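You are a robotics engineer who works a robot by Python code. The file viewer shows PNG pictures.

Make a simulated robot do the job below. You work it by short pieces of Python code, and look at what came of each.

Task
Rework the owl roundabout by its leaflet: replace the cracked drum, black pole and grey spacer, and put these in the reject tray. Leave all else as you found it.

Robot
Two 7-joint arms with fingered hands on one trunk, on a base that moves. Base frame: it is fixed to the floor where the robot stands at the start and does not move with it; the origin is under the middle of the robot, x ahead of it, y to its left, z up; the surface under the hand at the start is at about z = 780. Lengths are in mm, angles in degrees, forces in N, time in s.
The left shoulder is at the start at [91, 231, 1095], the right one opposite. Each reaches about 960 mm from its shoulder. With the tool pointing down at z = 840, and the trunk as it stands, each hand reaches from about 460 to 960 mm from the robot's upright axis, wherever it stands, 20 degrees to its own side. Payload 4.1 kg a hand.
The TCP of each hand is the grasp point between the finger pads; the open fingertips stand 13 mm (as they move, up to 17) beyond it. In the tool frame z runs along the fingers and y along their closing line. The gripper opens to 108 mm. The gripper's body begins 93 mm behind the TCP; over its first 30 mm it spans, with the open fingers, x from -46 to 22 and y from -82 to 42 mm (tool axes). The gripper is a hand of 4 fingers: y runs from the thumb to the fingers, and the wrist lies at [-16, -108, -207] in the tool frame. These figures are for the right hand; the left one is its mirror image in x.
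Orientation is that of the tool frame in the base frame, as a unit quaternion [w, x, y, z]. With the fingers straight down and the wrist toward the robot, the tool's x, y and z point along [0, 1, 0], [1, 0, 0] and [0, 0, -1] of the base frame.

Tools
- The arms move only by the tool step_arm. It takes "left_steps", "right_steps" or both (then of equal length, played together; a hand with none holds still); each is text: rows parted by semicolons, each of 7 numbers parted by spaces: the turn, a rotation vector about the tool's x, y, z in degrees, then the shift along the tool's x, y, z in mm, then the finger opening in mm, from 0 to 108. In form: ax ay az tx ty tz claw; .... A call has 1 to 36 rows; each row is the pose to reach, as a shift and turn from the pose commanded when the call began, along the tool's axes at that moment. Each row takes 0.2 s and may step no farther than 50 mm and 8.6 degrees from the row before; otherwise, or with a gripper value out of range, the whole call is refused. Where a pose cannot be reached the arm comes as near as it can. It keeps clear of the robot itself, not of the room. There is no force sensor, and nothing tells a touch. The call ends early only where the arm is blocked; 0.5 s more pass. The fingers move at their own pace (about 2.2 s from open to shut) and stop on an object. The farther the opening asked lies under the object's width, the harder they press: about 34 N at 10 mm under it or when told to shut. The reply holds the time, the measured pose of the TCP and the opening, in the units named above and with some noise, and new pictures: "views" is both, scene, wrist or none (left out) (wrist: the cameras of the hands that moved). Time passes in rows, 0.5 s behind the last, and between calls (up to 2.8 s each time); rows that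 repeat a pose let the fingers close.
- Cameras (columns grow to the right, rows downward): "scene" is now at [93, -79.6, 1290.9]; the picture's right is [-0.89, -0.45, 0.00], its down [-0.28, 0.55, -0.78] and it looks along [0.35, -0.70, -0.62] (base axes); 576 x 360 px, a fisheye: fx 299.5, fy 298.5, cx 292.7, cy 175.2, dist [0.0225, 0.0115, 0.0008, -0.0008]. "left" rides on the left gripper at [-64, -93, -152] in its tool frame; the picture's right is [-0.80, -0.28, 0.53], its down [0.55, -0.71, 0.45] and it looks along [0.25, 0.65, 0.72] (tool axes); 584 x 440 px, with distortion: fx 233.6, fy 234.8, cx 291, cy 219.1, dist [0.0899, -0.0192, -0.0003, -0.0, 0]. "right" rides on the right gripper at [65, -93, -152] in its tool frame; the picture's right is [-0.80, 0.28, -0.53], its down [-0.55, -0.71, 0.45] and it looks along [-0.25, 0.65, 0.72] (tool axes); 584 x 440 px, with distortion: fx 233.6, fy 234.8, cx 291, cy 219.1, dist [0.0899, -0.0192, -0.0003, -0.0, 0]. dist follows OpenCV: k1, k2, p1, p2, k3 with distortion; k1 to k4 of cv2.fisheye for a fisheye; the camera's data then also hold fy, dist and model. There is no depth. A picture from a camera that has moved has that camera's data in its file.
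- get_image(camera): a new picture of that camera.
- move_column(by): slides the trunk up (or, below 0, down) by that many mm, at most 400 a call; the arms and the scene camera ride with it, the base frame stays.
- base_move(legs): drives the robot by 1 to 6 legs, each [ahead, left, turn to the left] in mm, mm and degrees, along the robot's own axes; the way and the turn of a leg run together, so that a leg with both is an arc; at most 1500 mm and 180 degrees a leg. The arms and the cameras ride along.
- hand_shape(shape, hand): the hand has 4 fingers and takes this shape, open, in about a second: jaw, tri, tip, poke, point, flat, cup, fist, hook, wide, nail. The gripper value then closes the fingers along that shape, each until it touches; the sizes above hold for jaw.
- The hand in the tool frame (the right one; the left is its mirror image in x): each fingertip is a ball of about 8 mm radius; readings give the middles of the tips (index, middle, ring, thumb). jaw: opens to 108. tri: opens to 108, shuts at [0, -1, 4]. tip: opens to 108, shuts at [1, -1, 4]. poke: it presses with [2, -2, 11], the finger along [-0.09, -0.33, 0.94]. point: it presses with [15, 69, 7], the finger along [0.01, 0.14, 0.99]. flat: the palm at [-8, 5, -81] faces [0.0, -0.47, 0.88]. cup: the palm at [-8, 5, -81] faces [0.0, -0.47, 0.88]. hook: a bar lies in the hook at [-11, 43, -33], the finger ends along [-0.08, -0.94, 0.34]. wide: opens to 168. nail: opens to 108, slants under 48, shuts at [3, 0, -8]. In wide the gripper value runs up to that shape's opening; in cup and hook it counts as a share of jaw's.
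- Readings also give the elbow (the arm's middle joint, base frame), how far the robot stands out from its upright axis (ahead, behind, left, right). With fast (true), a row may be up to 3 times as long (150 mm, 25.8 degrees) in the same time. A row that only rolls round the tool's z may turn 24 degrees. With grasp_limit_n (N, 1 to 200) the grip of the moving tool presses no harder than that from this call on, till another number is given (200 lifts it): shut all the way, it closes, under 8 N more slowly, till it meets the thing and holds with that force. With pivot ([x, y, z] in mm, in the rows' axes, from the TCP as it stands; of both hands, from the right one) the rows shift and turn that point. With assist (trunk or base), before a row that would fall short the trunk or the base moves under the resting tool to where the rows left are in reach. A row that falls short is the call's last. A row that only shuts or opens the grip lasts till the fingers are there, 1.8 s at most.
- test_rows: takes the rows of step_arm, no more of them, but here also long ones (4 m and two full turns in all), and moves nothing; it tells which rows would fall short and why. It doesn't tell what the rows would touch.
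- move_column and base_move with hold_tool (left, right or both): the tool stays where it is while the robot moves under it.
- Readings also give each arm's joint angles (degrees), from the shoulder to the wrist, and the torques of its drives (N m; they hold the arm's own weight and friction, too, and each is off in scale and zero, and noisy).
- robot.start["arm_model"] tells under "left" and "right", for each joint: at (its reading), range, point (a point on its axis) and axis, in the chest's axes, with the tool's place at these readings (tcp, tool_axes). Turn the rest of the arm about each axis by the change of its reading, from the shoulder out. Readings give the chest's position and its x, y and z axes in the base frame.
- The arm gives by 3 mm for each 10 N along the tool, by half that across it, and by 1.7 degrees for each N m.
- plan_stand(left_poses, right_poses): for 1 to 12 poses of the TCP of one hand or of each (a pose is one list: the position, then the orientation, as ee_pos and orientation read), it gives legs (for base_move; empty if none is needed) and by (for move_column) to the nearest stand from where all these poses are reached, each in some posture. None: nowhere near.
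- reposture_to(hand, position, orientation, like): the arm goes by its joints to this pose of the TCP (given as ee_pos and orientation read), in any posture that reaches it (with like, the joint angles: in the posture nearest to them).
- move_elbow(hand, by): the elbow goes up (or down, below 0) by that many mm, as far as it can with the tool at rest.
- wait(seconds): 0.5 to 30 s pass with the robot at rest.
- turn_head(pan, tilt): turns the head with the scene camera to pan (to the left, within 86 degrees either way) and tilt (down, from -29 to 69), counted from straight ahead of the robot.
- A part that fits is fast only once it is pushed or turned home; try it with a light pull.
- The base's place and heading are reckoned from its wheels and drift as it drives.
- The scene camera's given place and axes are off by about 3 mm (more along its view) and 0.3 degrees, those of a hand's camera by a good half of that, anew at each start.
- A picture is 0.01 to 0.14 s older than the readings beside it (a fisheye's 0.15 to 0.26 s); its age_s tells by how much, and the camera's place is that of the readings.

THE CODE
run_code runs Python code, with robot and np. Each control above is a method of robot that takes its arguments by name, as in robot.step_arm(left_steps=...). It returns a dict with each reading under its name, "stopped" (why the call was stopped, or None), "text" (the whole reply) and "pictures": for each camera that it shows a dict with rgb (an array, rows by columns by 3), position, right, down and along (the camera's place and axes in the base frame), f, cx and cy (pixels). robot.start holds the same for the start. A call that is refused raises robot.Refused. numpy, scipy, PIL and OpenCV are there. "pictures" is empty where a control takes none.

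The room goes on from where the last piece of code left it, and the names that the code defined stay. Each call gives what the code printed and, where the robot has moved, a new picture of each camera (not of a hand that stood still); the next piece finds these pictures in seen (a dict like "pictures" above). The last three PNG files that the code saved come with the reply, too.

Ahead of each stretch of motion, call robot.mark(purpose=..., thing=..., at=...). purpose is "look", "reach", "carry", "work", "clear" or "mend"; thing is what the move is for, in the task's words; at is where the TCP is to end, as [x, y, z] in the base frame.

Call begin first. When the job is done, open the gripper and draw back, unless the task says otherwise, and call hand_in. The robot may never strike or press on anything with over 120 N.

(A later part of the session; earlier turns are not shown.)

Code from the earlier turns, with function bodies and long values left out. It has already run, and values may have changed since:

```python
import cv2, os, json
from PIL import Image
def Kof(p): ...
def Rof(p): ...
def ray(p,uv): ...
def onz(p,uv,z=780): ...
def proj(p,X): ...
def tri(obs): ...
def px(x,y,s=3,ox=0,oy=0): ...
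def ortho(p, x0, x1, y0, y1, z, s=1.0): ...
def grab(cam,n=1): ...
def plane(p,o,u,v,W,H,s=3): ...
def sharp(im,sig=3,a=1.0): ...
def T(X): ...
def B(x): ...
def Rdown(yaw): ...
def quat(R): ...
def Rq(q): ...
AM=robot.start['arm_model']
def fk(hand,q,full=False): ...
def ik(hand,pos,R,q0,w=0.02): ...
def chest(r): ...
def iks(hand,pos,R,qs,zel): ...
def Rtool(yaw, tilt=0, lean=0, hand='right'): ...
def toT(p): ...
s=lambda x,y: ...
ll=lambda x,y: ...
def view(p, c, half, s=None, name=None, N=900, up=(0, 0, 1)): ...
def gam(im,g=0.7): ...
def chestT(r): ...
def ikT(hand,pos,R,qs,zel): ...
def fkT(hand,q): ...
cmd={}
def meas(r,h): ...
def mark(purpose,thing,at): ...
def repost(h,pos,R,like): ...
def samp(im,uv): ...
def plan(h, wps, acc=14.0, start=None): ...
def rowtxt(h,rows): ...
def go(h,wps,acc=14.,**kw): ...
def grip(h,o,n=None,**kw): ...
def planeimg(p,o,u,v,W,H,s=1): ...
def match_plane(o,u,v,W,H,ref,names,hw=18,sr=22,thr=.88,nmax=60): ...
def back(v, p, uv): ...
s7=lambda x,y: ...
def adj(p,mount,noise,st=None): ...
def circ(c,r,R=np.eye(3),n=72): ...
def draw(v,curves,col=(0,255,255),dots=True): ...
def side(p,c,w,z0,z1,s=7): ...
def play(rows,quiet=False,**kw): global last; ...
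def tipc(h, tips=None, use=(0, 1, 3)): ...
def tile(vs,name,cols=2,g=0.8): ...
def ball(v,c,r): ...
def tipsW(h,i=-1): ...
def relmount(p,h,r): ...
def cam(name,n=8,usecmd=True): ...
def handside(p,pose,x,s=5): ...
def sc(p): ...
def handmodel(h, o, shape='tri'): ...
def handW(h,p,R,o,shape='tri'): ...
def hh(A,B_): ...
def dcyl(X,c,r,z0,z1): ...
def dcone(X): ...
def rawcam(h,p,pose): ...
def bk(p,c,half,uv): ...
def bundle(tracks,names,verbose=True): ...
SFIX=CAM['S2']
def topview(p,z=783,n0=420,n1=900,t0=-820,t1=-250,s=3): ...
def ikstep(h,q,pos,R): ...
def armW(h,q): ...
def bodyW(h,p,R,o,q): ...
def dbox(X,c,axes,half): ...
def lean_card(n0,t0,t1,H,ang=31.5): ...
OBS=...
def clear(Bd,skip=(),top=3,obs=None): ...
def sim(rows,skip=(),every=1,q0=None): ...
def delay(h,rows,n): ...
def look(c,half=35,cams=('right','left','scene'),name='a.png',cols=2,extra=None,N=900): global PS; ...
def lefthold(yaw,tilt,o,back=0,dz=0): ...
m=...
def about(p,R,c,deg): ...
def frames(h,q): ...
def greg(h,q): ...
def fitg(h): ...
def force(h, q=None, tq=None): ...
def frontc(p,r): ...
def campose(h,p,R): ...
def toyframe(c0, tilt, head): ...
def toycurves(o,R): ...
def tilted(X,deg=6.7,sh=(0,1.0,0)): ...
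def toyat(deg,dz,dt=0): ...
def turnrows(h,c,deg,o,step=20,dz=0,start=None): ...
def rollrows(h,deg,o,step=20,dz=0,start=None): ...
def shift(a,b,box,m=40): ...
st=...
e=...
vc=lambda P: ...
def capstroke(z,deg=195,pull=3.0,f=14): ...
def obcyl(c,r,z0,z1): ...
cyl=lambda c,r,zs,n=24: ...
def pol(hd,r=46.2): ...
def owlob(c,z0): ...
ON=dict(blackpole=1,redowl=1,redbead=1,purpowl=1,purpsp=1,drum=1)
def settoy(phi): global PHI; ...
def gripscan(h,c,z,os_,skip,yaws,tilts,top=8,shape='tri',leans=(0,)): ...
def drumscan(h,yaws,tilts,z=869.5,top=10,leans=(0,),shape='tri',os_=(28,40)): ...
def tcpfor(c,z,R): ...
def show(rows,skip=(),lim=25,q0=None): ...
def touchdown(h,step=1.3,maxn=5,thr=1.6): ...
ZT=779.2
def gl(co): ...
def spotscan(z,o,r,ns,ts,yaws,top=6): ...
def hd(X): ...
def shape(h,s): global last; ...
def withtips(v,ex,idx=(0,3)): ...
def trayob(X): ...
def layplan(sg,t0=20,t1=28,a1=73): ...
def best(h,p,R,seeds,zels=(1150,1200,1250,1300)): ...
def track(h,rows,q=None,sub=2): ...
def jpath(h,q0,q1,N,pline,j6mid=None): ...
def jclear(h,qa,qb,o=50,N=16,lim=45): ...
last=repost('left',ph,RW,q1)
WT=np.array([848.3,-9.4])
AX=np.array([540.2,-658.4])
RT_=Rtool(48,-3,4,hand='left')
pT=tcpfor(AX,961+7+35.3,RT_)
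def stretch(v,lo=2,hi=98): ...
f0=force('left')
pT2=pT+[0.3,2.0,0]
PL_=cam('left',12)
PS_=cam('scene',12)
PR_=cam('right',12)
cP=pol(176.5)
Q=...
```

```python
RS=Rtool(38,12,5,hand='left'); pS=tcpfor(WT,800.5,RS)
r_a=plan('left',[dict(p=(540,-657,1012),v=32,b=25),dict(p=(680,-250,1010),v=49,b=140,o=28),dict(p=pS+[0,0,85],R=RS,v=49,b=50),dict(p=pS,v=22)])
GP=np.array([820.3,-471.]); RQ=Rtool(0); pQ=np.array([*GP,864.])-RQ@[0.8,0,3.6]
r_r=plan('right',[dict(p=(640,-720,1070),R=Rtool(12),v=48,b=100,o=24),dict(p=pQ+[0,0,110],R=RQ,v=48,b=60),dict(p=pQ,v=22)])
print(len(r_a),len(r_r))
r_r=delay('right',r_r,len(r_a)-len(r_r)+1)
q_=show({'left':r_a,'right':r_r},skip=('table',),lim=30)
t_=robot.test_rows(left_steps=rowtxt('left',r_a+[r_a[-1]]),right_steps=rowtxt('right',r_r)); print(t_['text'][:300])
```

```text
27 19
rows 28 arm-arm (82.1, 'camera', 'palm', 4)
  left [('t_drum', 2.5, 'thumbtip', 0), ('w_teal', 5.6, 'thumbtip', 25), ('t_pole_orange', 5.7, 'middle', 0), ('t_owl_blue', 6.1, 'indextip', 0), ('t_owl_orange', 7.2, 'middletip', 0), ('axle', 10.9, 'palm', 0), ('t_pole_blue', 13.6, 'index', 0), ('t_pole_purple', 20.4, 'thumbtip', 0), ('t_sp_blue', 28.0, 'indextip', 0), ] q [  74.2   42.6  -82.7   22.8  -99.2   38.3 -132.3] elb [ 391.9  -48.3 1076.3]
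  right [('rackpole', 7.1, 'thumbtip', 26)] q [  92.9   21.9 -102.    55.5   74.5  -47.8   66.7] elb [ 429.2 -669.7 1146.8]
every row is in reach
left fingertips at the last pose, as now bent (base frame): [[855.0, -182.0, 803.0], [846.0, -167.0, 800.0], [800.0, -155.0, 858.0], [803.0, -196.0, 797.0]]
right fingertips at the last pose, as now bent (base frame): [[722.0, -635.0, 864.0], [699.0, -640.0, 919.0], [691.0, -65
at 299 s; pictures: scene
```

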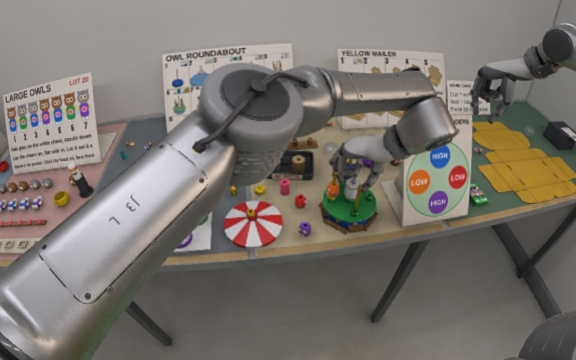

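```python
mark('reach','the new gold pole (right hand) and the teal spacer (left hand)',pQ)
play({'left':r_a,'right':r_r}); print(force('left'),force('right'))
PL_=cam('left',16); PS_=cam('scene',16); PR_=cam('right',16); G8=(PR_,PL_,PS_)
def tipsof(h): return [cmd[h][0]+cmd[h][1]@np.array(t) for t in last[h+'_fingertips']]
tips=tipsof('left'); A=[withtips(view(P,(*WT,800),30,N=600),cyl(WT,7.7,(ZT,807),16),(0,1,3)) for P in (PL_,PS_)]
tips=tipsof('right'); Bv=[withtips(view(P,(*GP,860),30,N=600),cyl(GP,3.3,(874,),8)) for P in (PR_,PS_,PL_)]
tile(A+[draw(view(PR_,(*GP,830),60,N=600),cyl(GP,7.5,(805,),12))]+Bv,'a.png',3)
```

```text
left rows 28 cmd [847.4  -9.2 804. ] err [-1.   0.1 -0.5] [-0.06, 0.09, 0.31] open 26.6 tips [[-9.0, 22.4, 4.9], [9.1, 21.5, 5.1], [27.2, -8.2, -59.8], [1.6, -21.9, 3.8]] 
   q [74.8, 43.1, -86.5, 24.4, -97.5, 37.6, -129.8] tq [27.03, 9.45, 3.17, -2.37, 0.53, -0.56, 0.12] elb [ 388.6  -43.4 1089. ] t 305.9
right rows 28 cmd [ 820.3 -471.8  867.6] err [ 2.3 -0.3 -0.5] [-0.27, 0.22, 0.23] open 24.9 tips [[1.5, 19.0, 3.8], [-8.6, -3.7, -51.0], [-27.3, -7.9, -60.0], [-1.3, -20.6, 3.4]] 
   q [93.3, 22.2, -103.1, 56.1, 75.0, -47.2, 66.9] tq [27.16, 8.5, 6.34, -4.54, -1.5, 0.21, 0.11] elb [ 424.3 -671.  1154.4] t 305.9
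([0.1, -0.0, 0.8], [1.0, 0.4, 1.3]) ([-1.4, 0.2, 1.1], [1.0, 0.3, 1.0])
at 306 s; pictures: scene, right, left, a.png
```

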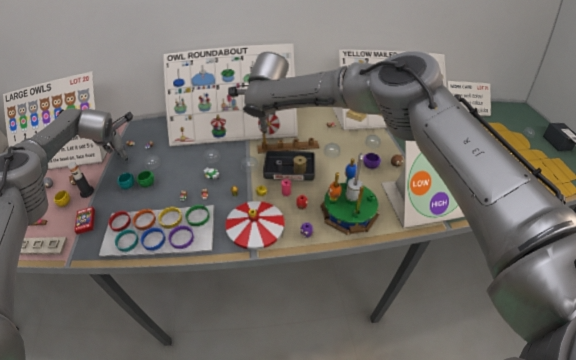

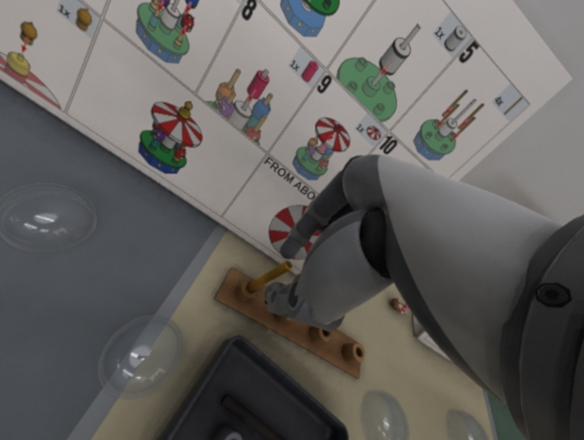

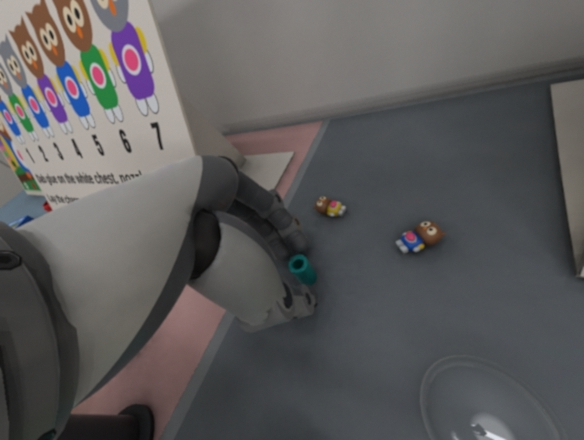

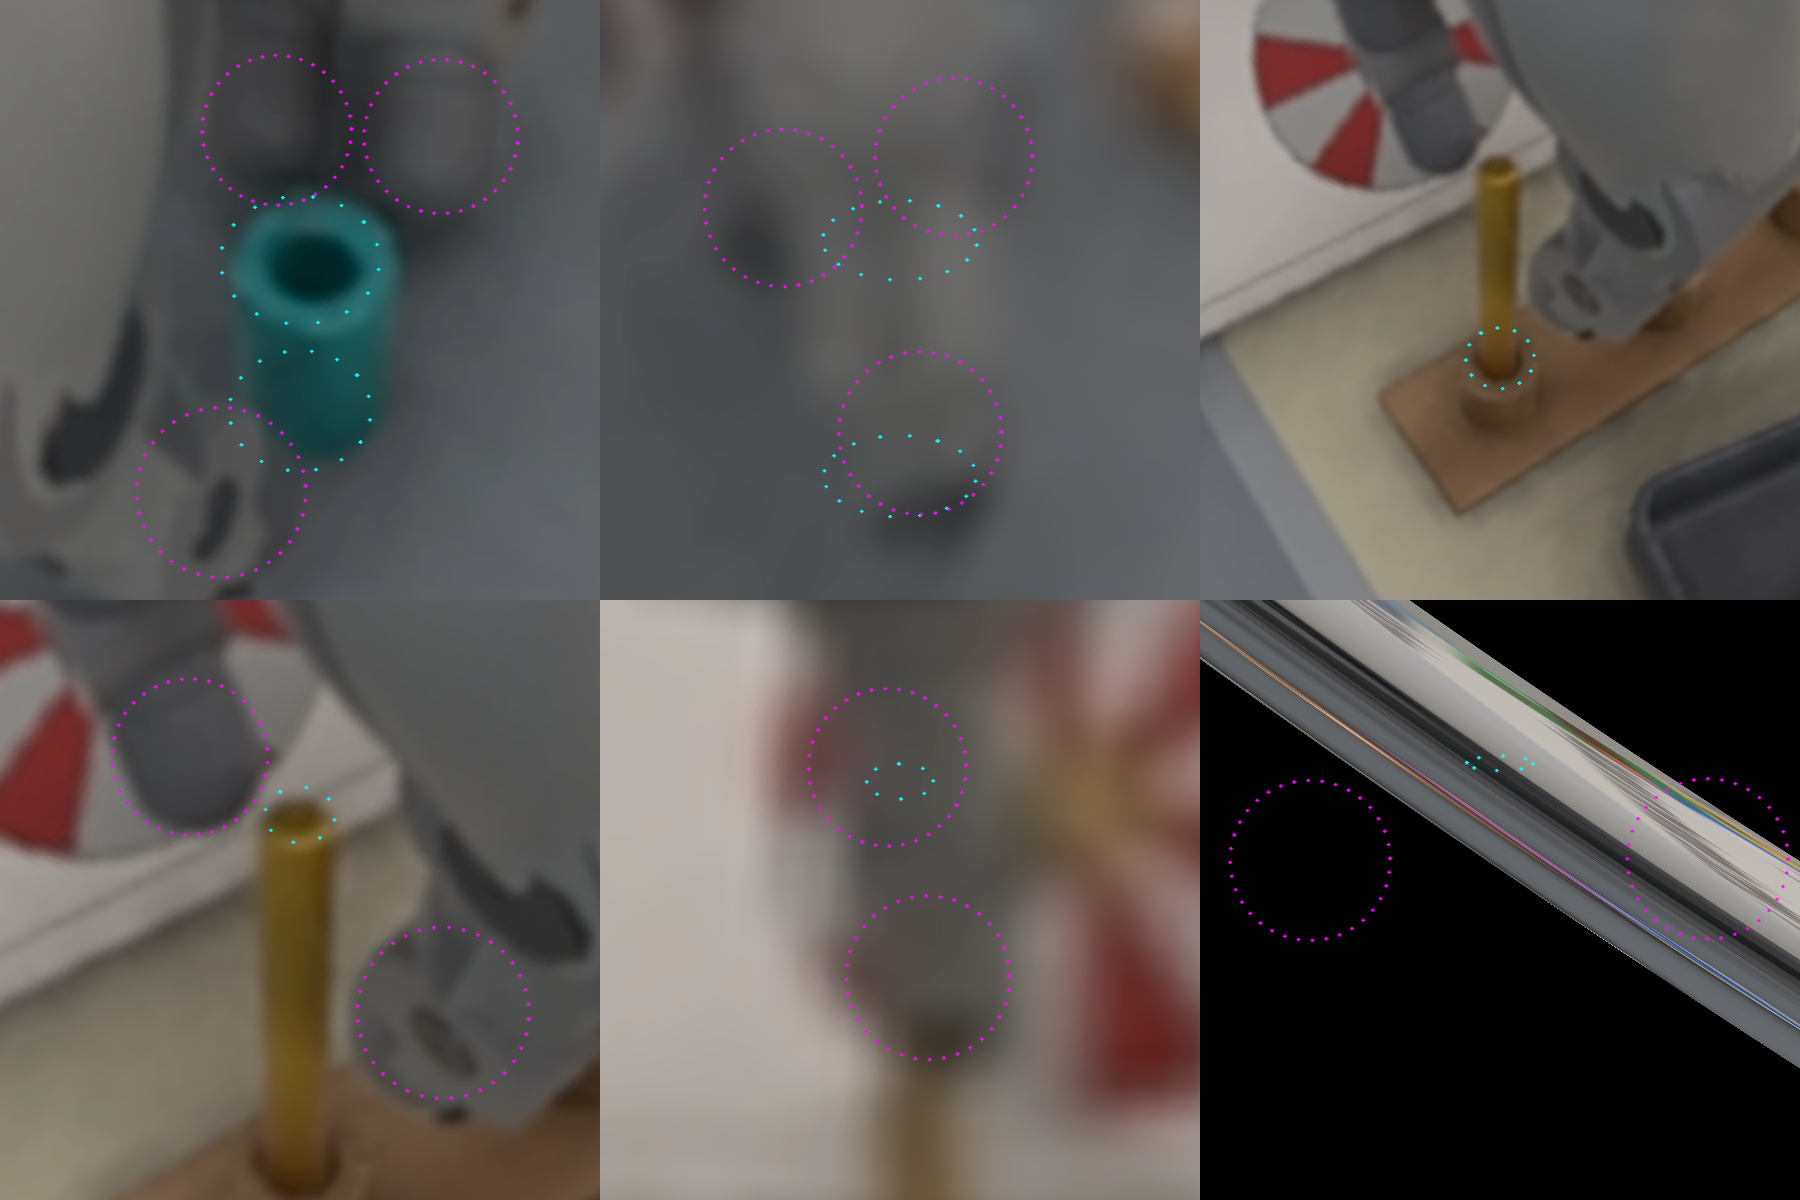

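```python
pS=pS+[1.0,-1.3,0]; pQ=pQ+[0,0.2,-1.6]
play({'left':[(pS,RS,28),(pS,RS,0)],'right':[(pQ,RQ,24),(pQ,RQ,0)]},grasp_limit_n=6)
grip('right',0) if last['right_opening']>9 else None
print(tipc('left'),force('left'),force('right'))
PL_=cam('left',12); PR_=cam('right',12); G9=(PR_,PL_)
tips=tipsof('left'); A=[withtips(view(PL_,(*WT,800),30,N=600),cyl(WT+[1,-1.3],7.7,(ZT,807),16),(0,1,3))]
tips=tipsof('right'); Bv=[withtips(view(PR_,(*GP,840),50,N=600),cyl(GP,3.3,(872,800),8))]
tile(A+Bv,'a.png',2)
```

```text
left rows 2 cmd [848.4 -10.5 804. ] err [-0.1  0.8 -0.1] [-0.06, 0.09, 0.31] open 5.0 tips [[-9.4, 9.4, 5.4], [10.4, 10.2, 4.8], [26.7, -6.2, -65.5], [-0.3, -13.6, 2.6]] 
   q [74.8, 42.4, -86.0, 23.0, -97.0, 37.7, -130.9] tq [26.28, 9.47, 2.8, -1.62, 0.57, -0.46, 0.11] elb [ 390.   -50.7 1083.5] t 308.1
right rows 2 cmd [ 820.3 -471.6  866. ] err [ 1.1 -0.8  1.9] [-0.27, 0.22, 0.23] open 4.0 tips [[0.9, 8.2, 4.8], [-9.2, -3.8, -56.0], [-27.1, -8.3, -65.6], [0.6, -12.2, 3.0]] 
   q [93.1, 22.2, -103.2, 56.1, 74.8, -47.2, 67.1] tq [27.58, 8.39, 6.01, -4.73, -1.41, 0.25, 0.07] elb [ 426.1 -671.4 1154.7] t 308.1
(array([0.4, 0.3]), np.float64(5.808620316140031), np.float64(-4.035558969429185)) ([0.2, 0.3, 1.7], [1.0, 0.4, 1.3]) ([-1.2, -0.0, 1.2], [1.0, 0.3, 1.0])
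at 308 s; pictures: scene, right, left, a.png
```

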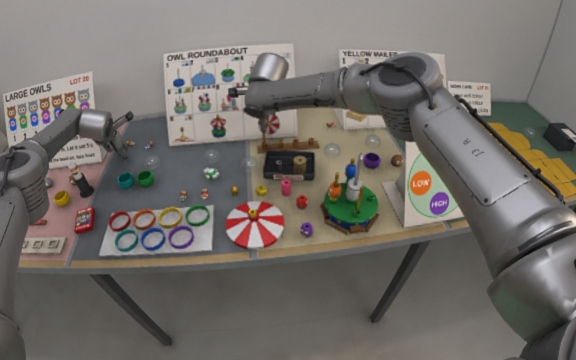

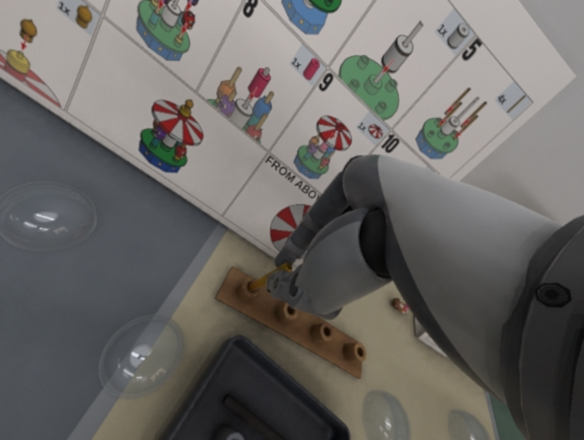

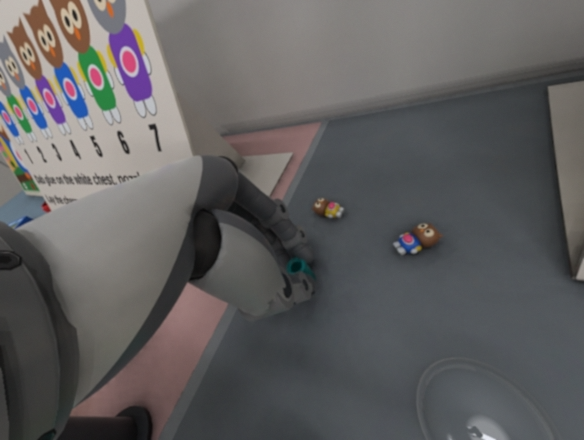

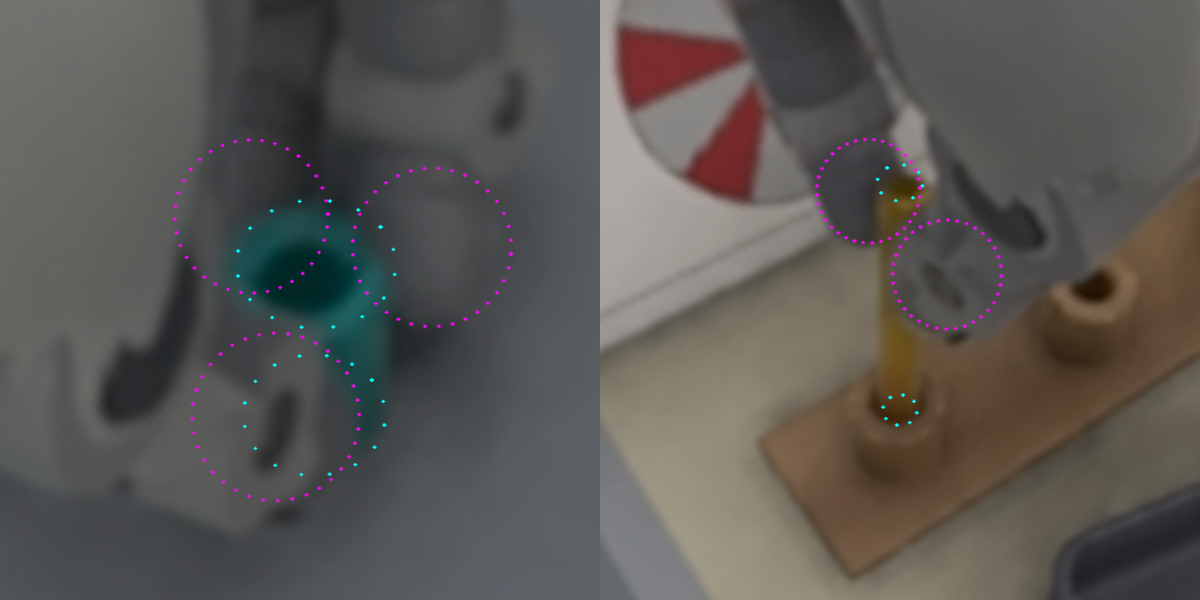

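```python
import inspect
ps={k:cam(k) for k in ('scene','left','right')}
Image.fromarray(cv2.resize(ps['scene']['rgb'],None,fx=3,fy=3,interpolation=cv2.INTER_CUBIC)).save('s.png')
tile([view(ps['right'],(820.3,-471.6,830),70,N=800),view(ps['left'],(848.4,-10.5,800),50,N=800)],'a.png')
```

```text
at 308 s; pictures: s.png, a.png
```

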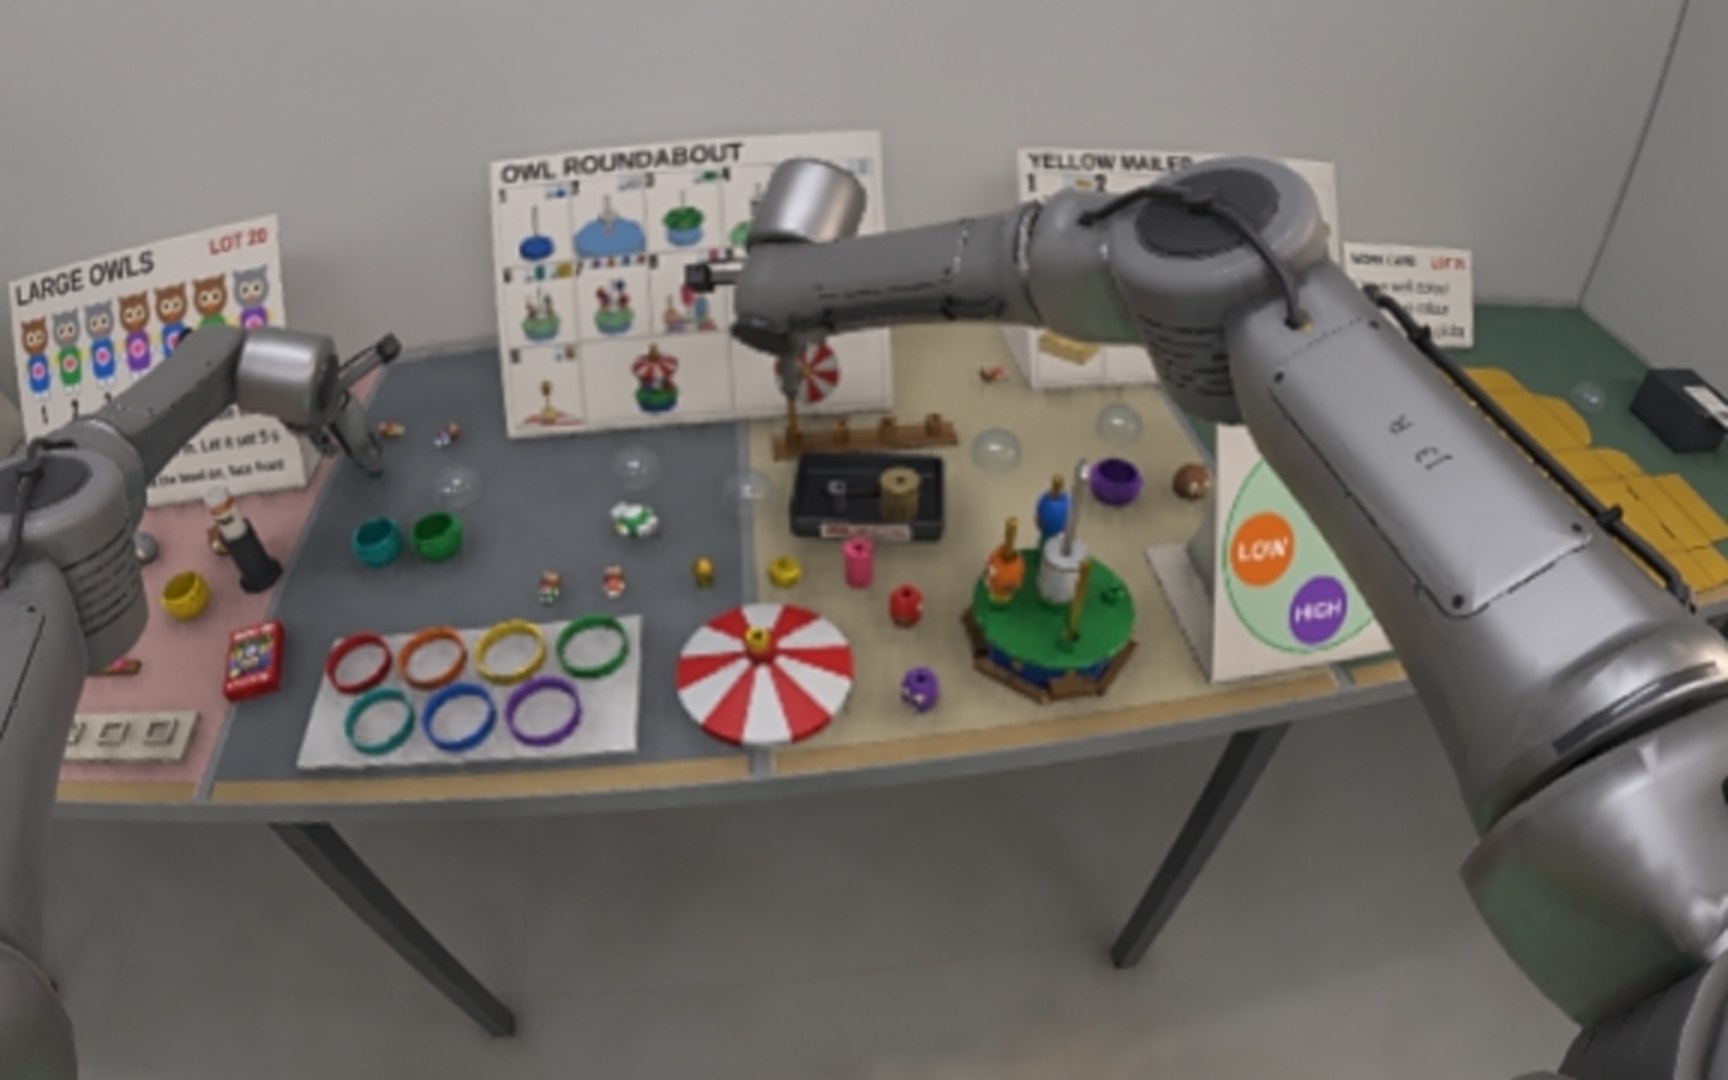

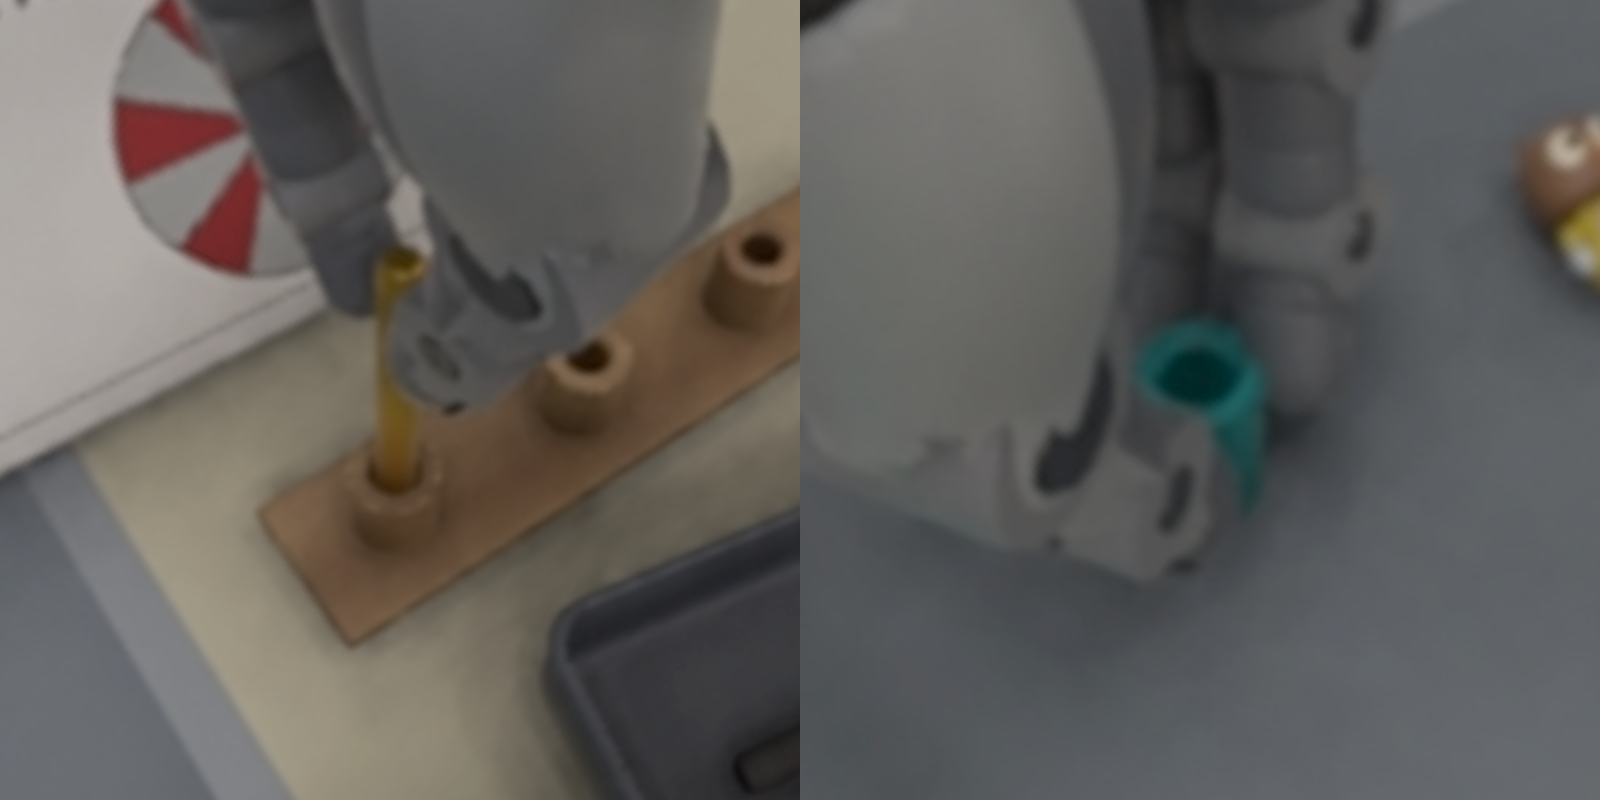

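```python
for k in ['rackpole','w_teal']: OBS.pop(k,None)
SK=pol(266.5); print(SK, SFIX['position'])
pr=cmd['right'][0]; pl=cmd['left'][0]
RI=Rtool(-1)
rr=plan('right',[dict(p=pr+[0,0,62],v=12,b=30),dict(p=(690,-680,945),R=RI,v=30,b=60),dict(p=(585,-712,935),v=25,b=30),dict(p=(SK[0],SK[1]-0.8,922),v=14)],acc=8)
print(len(rr))
# foot clearance
pts=np.array([p+[0,0.8,-81+dz] for p,R,o in rr for dz in (0,20,40,60)])
for k,f in OBS.items():
    d=f(pts).min()
    if d<40: print(k,round(float(d),1))
RS2=Rtool(60,12,5,hand='left')
ll=plan('left',[dict(p=pl+[0,0,50],v=14,b=30),dict(p=(720,-120,900),v=30,b=60),dict(p=(560,-330,945),R=RS2,v=30)],acc=8)
print(len(ll))
q=show({'right':rr,'left':ll})
Q,e,m,st=track('left',ll); print(np.round(Q[::4]),e,m,st)
Q,e,m,st=track('right',rr); print(np.round(Q[::4]),e,m,st)
print(AM['left']['range'])
```

```text
[ 537.4 -704.5] [  85.7 -448.4 1334.1]
22
Traceback (most recent call last):
  File "code148", line 10, in <module>
    d=f(pts).min()
      ~^^^^^
  File "code34", line 34, in <lambda>
    OBS={'table':lambda X: dbox(X,np.array([760,-500,ZT-20]),np.eye(3),np.array([325,1500,20])),
                           ~~~~^^^^^^^^^^^^^^^^^^^^^^^^^^^^^^^^^^^^^^^^^^^^^^^^^^^^^^^^^^^^^^^^
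  File "code34", line 30, in dbox
    d=np.abs((X[:,:3]-c)@axes)-half; return np.linalg.norm(np.maximum(d,0),axis=1)+np.minimum(d.max(1),0)-X[:,3]
                                                                                                          ~^^^^^
IndexError: index 3 is out of bounds for axis 1 with size 3
at 308 s; pictures: none, as the robot has not moved
```

```python
def partclear(rows,off,r,h0,h1,lim=30,skip=()):
    pts=np.array([np.r_[p+np.array([off[0],off[1],dz]),r] for p,R,o in rows for dz in np.linspace(h0,h1,6)])
    print([(k,round(float(f(pts).min()),1)) for k,f in OBS.items() if k not in skip and f(pts).min()<lim])
partclear(rr,(0,.8),3.4,-81,0)
RS2=Rtool(60,12,5,hand='left')
ll=plan('left',[dict(p=pl+[0,0,50],v=14,b=30),dict(p=(720,-120,900),v=30,b=60),dict(p=(560,-330,945),R=RS2,v=30)],acc=8)
print(len(ll))
partclear(ll,(0,0),8,-25,0)
q=show({'right':rr,'left':ll})
Q,e,m,st=track('left',ll); print(np.round(Q[::4]),e,m,st)
Q,e,m,st=track('right',rr); print(np.round(Q[::4]),e,m,st)
print(AM['left']['range'])
```

```text
[('table', 6.4), ('t_deck', 17.1), ('t_hub', 29.7), ('t_drum', 25.8), ('t_sock_red', 7.6), ('t_owl_blue', 28.5)]
22
[('table', -4.5)]
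rows 22 arm-arm (158.4, 'j6', 'camera', 21)
  right [('card', 23.7, 'palm', 18), ('cardback', 24.1, 'palm', 17), ] q [  95.8   80.6 -108.5  134.3   45.9  -56.5   92.6] elb [ 243.  -983.3 1243.7]
  left [('table', 15.3, 'thumbtip', 0), ] q [ 103.2   42.3  -92.5  102.  -109.4   99.3  -36.9] elb [ 396.6 -104.7 1253.2]
[[  75.   42.  -86.   23.  -97.   38. -131.]
 [  79.   47.  -88.   31.  -99.   42. -127.]
 [  86.   58.  -95.   62. -111.   49. -100.]
 [  93.   62.  -97.   87. -120.   64.  -78.]
 [  99.   54.  -95.   99. -118.   83.  -56.]
 [ 102.   44.  -93.  102. -111.   98.  -39.]] 0.17419083274860234 15.465290555661582 8.502963533156603
[[  93.   22. -103.   56.   75.  -47.   67.]
 [  96.   23. -102.   57.   78.  -50.   65.]
 [  99.   35. -103.   74.   74.  -51.   72.]
 [  99.   54. -105.   96.   66.  -50.   78.]
 [  98.   70. -107.  116.   57.  -51.   83.]
 [  96.   80. -108.  132.   48.  -55.   91.]] 0.1529179343600249 9.722079358883747 6.470415365011945
[[-66.0, 170.0], [-23.0, 147.0], [-147.0, 147.0], [2.0, 144.0], [-164.0, 164.0], [-115.0, 115.0], [-172.0, 172.0]]
at 308 s; pictures: none, as the robot has not moved
```

```python
PP=pol(176.5)
q0=np.array(last['left_joint angles'])
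for yaw in (20,30,38,50,60,70,80):
    R=Rtool(yaw,12,5,hand='left')
    l2=plan('left',[dict(p=pl+[0,0,50],v=14,b=30),dict(p=(720,-120,900),v=30,b=60),dict(p=(520,-480,945),R=R,v=30,b=50),dict(p=(PP[0],PP[1],938),v=30)],acc=8)
    Q,e,m,st=track('left',l2)
    l3=plan('left',[dict(p=(PP[0],PP[1],855),v=10)],start=l2[-1][:2])
    Q3,e3,m3,st3=track('left',l3,Q[-1])
    cl=[clear(bodyW('left',p,R_,o_,q_),top=2) for (p,R_,o),q_ in zip(l3[::3]+[l3[-1]],list(Q3[1::3])+[Q3[-1]]) for o_ in (30,)]
    print(yaw,np.round(Q[-1]),round(e,1),round(m,1),np.round(Q3[-1]),round(m3,1),cl[-1])
```

```text
20 [ 109.    8.  -85.   83. -115.   88.  -56.] 0.2 20.7 [ 103.    4.  -90.   82. -121.   85.  -51.] 26.9 [(-9.1, 't_drum', 'index'), (3.6, 'axle', 'index')]
30 [ 110.    5.  -85.   78. -112.   94.  -50.] 0.2 20.7 [ 104.    1.  -90.   77. -117.   90.  -46.] 21.1 [(-5.7, 't_drum', 'index'), (7.1, 'axle', 'index')]
38 [ 110.    2.  -85.   73. -110.   98.  -46.] 0.2 16.9 [ 104.   -2.  -90.   72. -115.   94.  -42.] 16.9 [(-2.2, 't_drum', 'index'), (10.2, 't_pole_purple', 'thumbtip')]
50 [ 111.   -2.  -85.   65. -107.  104.  -40.] 0.2 11.2 [ 104.   -6.  -90.   63. -111.  100.  -37.] 11.2 [(3.3, 't_drum', 'indextip'), (10.2, 't_pole_purple', 'thumbtip')]
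60 [ 111.   -5.  -85.   58. -104.  108.  -36.] 0.1 6.8 [ 104.   -9.  -90.   55. -107.  104.  -33.] 6.9 [(7.3, 't_drum', 'indextip'), (10.2, 't_pole_purple', 'thumbtip')]
70 [ 111.   -9.  -85.   49. -101.  112.  -32.] 0.1 2.9 [ 104.  -13.  -90.   46. -104.  107.  -30.] 3.1 [(10.2, 't_pole_purple', 'thumbtip'), (11.6, 't_drum', 'indextip')]
80 [111. -13. -87.  39. -97. 115. -29.] 0.2 0.0 [ 104.  -17.  -91.   36. -100.  110.  -27.] 0.1 [(10.2, 't_pole_purple', 'thumbtip'), (15.6, 't_sock_purple', 'thumbtip')]
at 308 s; pictures: none, as the robot has not moved
```

```python
mark('carry','gold pole to the empty socket; teal spacer toward its pole',(SK[0],SK[1]-0.8,902))
play({'right':plan('right',[dict(p=pr+[0,0,30],v=9)],acc=6),'left':plan('left',[dict(p=pl+[0,0,30],v=9)],acc=6)})
ps={k:cam(k) for k in ('scene','left','right')}
tile([view(ps['right'],(820.3,-471.6,850),70,N=800),view(ps['left'],(848.4,-10.5,825),50,N=800),view(ps['scene'],(820.3,-471.6,850),80,N=800),view(ps['scene'],(848.4,-10.5,825),60,N=800)],'a.png')
print(force('right'))
```

```text
right rows 5 cmd [ 820.3 -471.6  896. ] err [0.5 0.3 1.1] [-0.27, 0.22, 0.23] open 0.8 tips [[1.5, 7.3, 5.6], [-9.1, -4.0, -64.3], [-27.2, -5.0, -71.2], [0.6, -12.2, 3.0]] 
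   q [96.1, 23.3, -103.6, 57.5, 77.8, -48.3, 66.1] tq [27.69, 8.13, 6.31, -5.27, -1.45, 0.23, 0.05] elb [ 422.5 -671.4 1176.8] t 310.3
left rows 5 cmd [848.4 -10.5 834. ] err [-0.1  1.5  0.3] [-0.04, 0.33, -0.16] open 5.3 tips [[-9.4, 9.4, 5.4], [9.4, 10.2, 4.5], [26.5, -6.3, -68.5], [-0.3, -13.6, 2.6]] 
   q [77.1, 45.4, -86.5, 27.3, -97.5, 40.0, -129.8] tq [26.97, 8.56, 4.54, -2.08, 0.7, -0.81, 0.23] elb [ 384.5  -39.6 1103.8] t 310.3
([-0.7, 0.0, 0.6], [1.0, 0.3, 0.9])
at 310 s; pictures: scene, right, left, a.png
```

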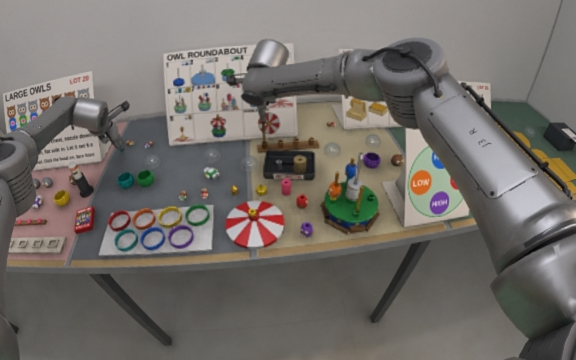

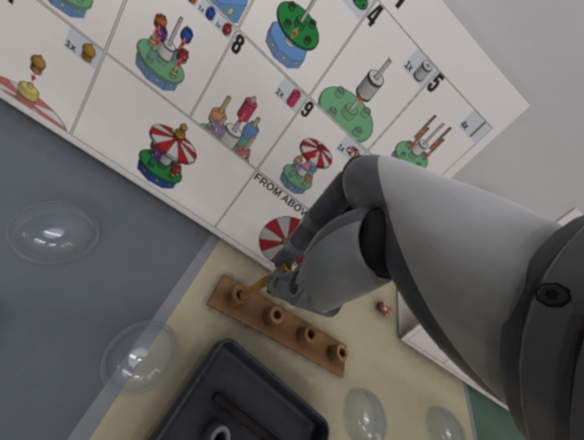

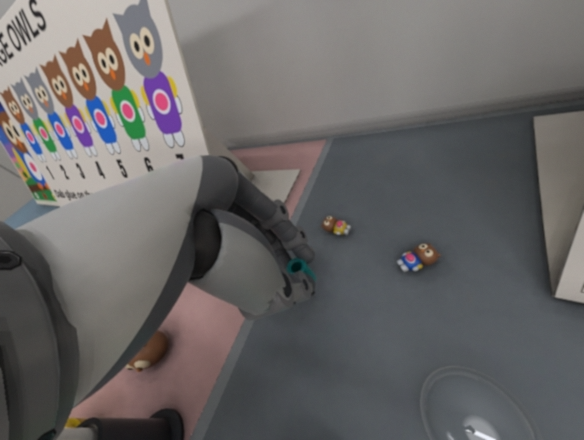

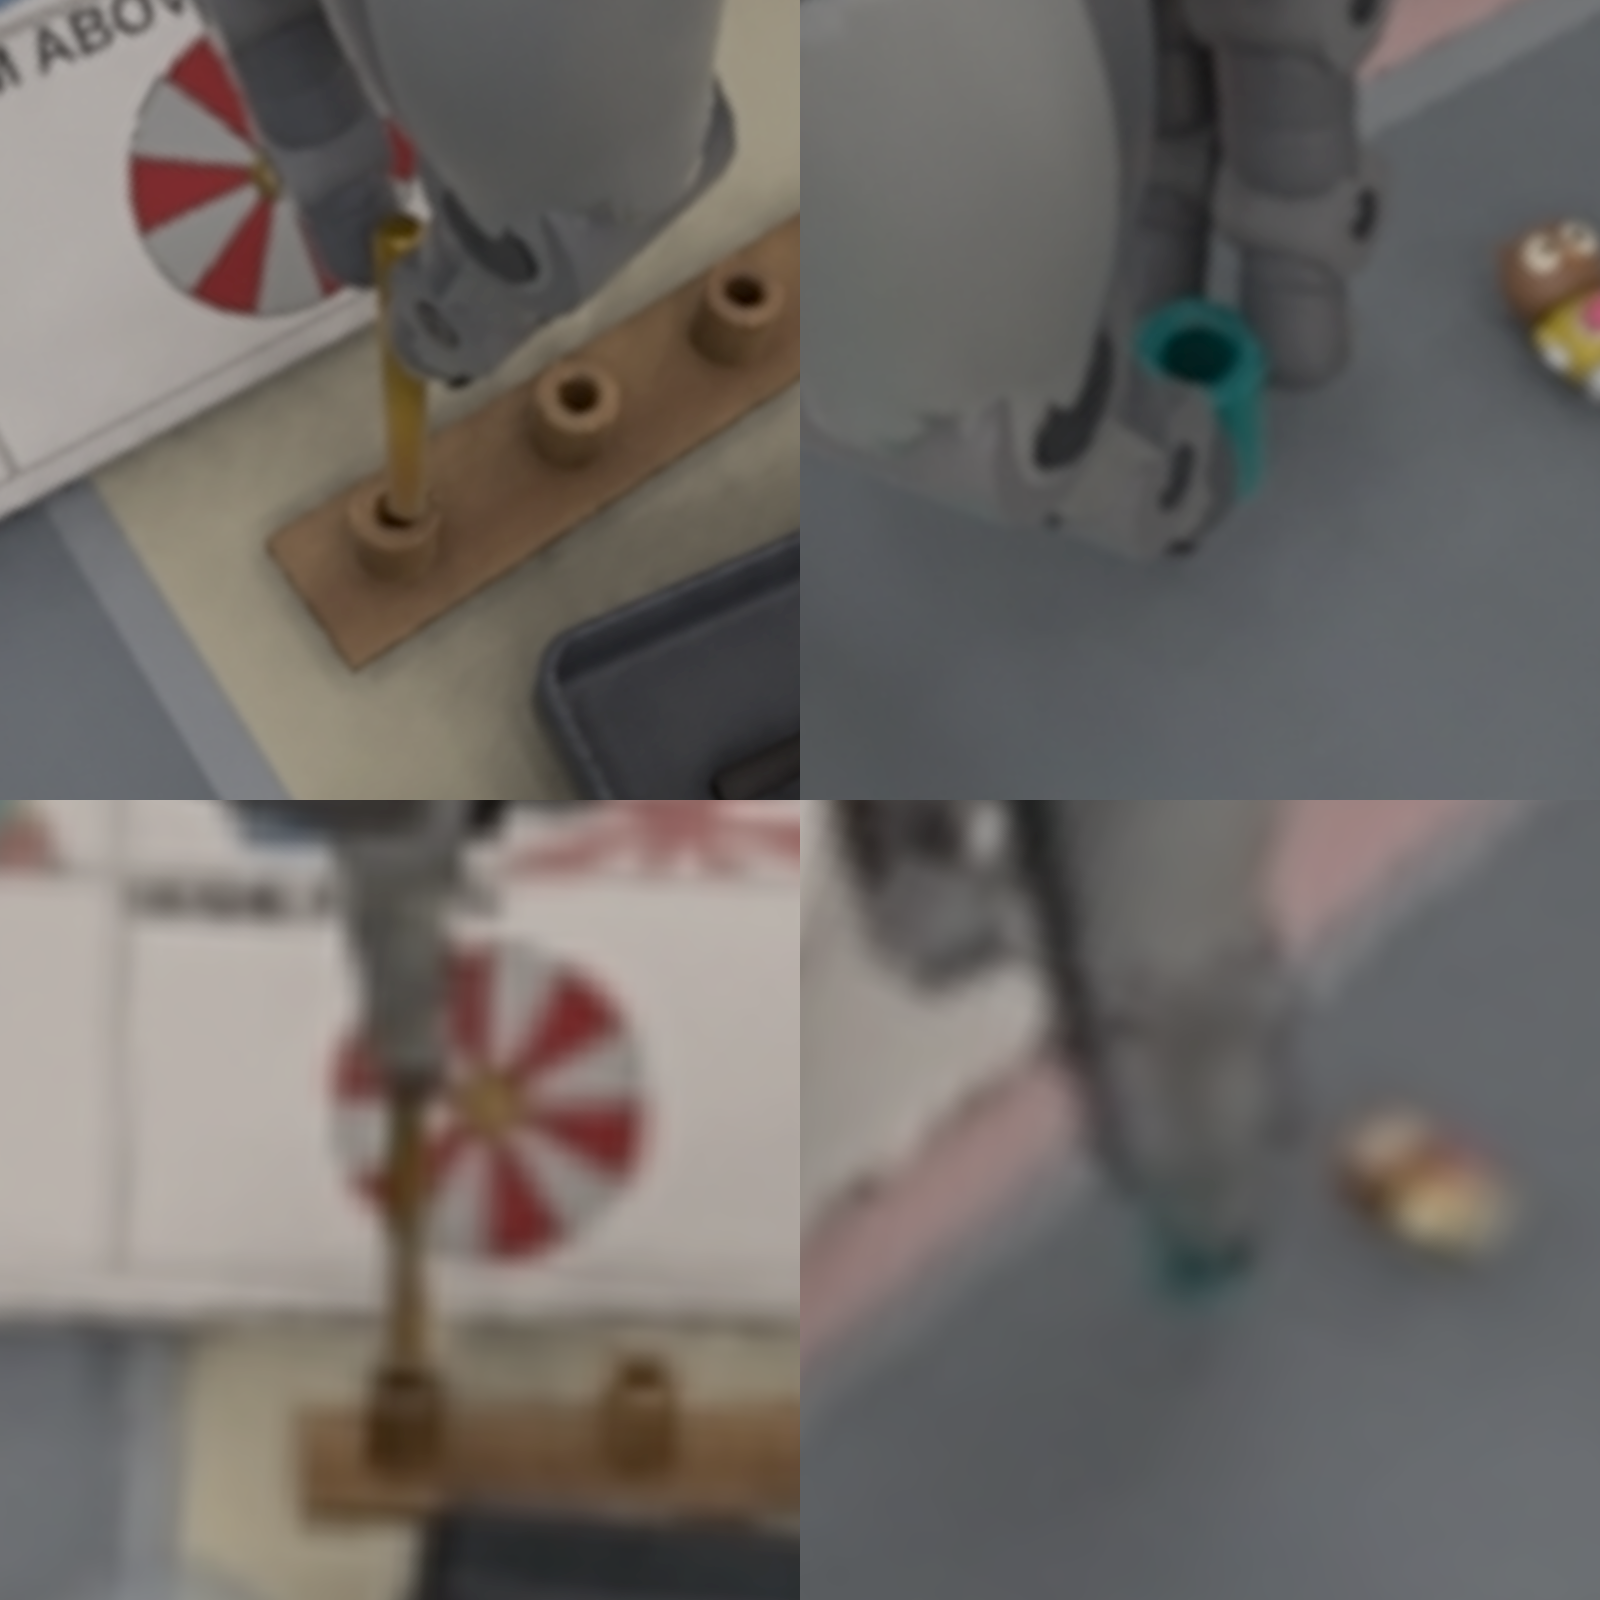

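```python
p=cam('right',16)
v1=view(p,(935,-420,900),130,N=1100)
v2=view(p,(905,-330,850),130,N=1100)
Image.fromarray(gam(v1['rgb'],.8)).save('a.png'); Image.fromarray(gam(v2['rgb'],.8)).save('b.png')
```

```text
at 310 s; pictures: a.png, b.png
```

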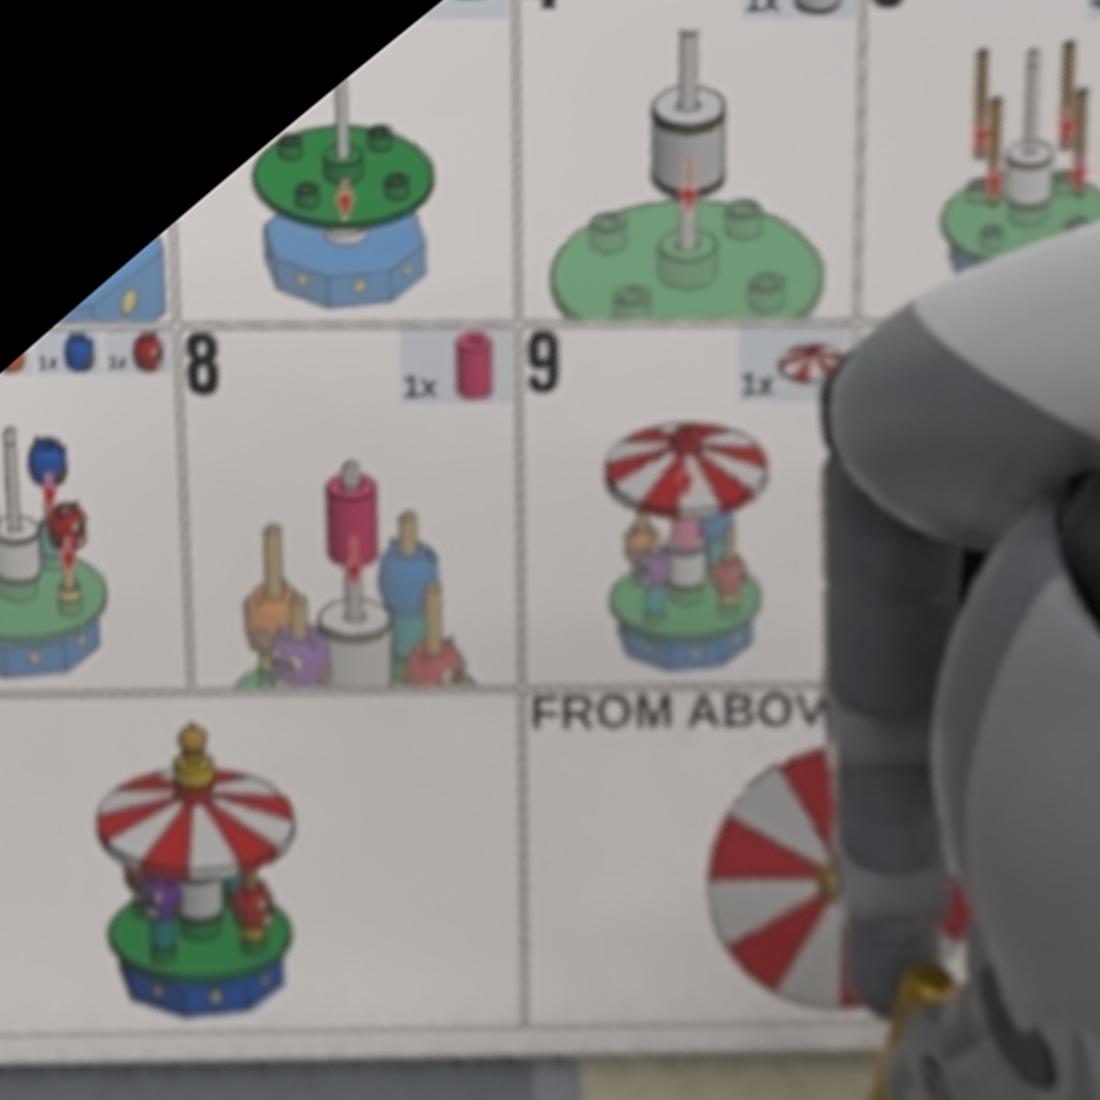

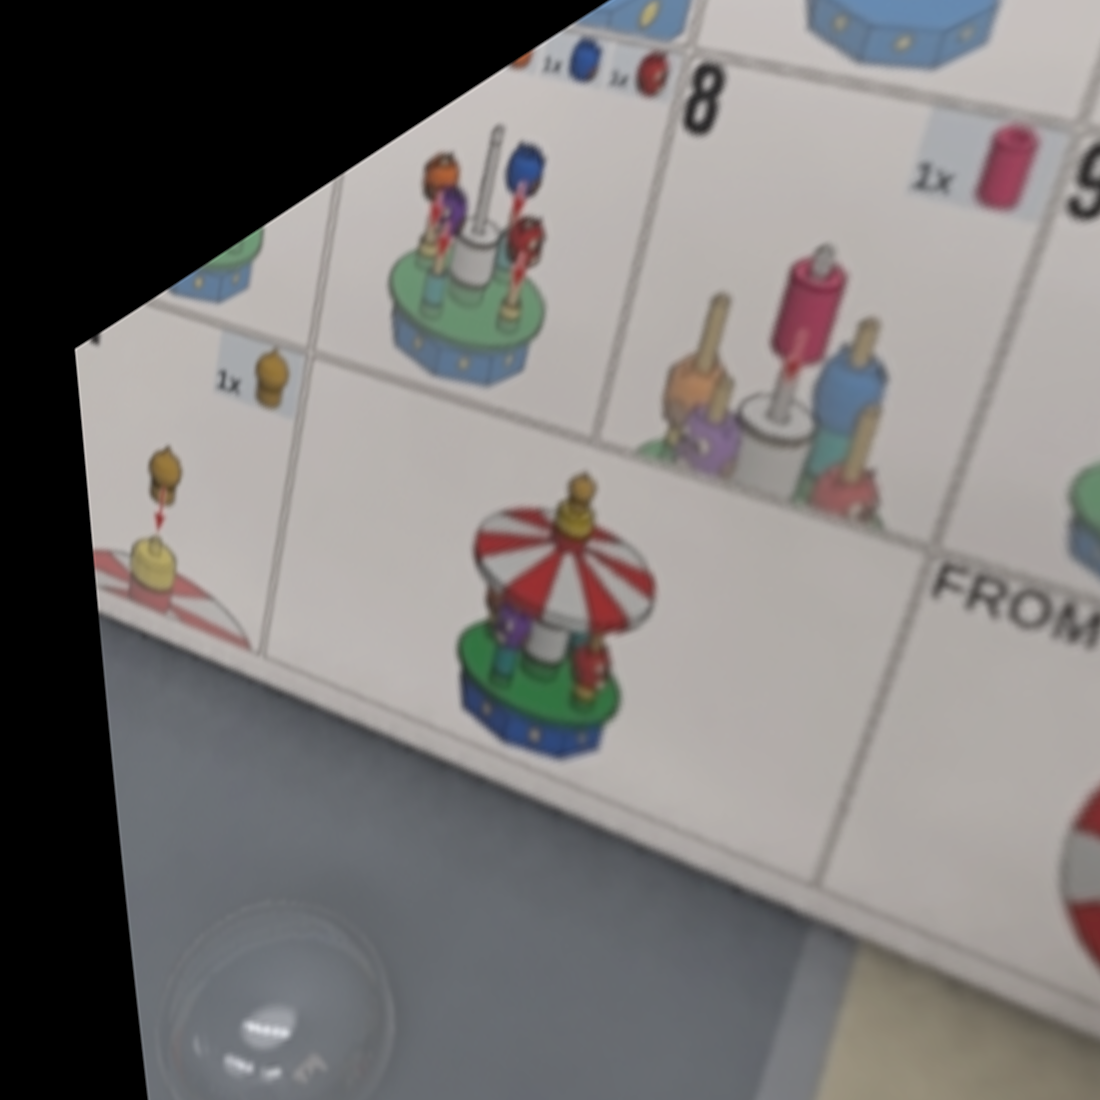

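```python
rr=plan('right',[dict(p=pr+[0,0,66],v=14,b=25),dict(p=(690,-680,945),R=RI,v=30,b=60),dict(p=(585,-712,935),v=25,b=30),dict(p=(SK[0]+2,SK[1]-0.8,924),v=14,b=5),dict(p=(SK[0]+2,SK[1]-0.8,917),v=6)],acc=8)
ll=plan('left',[dict(p=pl+[0,0,55],v=14,b=20),dict(p=(720,-120,900),v=30,b=60),dict(p=(560,-330,945),R=RS2,v=30)],acc=8)
partclear(rr,(0,.8),3.4,-81,0); q=show({'right':rr,'left':ll})
play({'right':rr,'left':ll})
F=np.r_[SK,832]
look(F,30,cams=('right','scene'),N=900)
```

```text
[('t_deck', 12.1), ('t_hub', 29.2), ('t_drum', 25.7), ('t_sock_red', 2.6), ('t_owl_blue', 29.1)]
rows 22 arm-arm (158.7, 'j6', 'camera', 20)
  right [('card', 23.2, 'palm', 16), ('cardback', 23.2, 'palm', 16), ] q [  96.9   80.  -110.8  133.7   44.8  -55.3   93.7] elb [ 246.  -980.5 1246.2]
  left [] q [ 103.1   42.3  -92.4  102.  -109.4   99.3  -36.9] elb [ 396.6 -104.6 1252.9]
right rows 22 cmd [ 539.4 -705.3  917. ] err [-2.  -0.6 -0.1] [0.4, 0.12, 0.09] open 1.9 tips [[1.0, 8.0, 5.7], [-9.1, -4.0, -64.3], [-27.2, -5.0, -71.2], [0.6, -12.2, 3.0]] 
   q [96.0, 80.2, -110.2, 133.8, 44.5, -55.4, 93.6] tq [15.4, 3.02, 8.6, -2.14, -1.43, -0.21, 0.06] elb [ 239.9 -982.8 1245.2] t 316.0
left rows 22 cmd [ 560. -330.  945.] err [ 0.7 -0.2  0.6] [0.37, -0.05, -0.35] open 6.3 tips [[-9.9, 9.4, 3.7], [9.4, 10.2, 4.5], [26.8, -4.5, -71.5], [0.2, -13.2, 3.9]] 
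   q [103.0, 42.2, -92.8, 102.2, -109.7, 98.9, -36.8] tq [21.73, 5.67, 7.65, -1.82, -0.08, 0.66, 0.22] elb [ 392.2 -104.1 1257.5] t 316.0
at 316 s; pictures: scene, right, left, a.png
```

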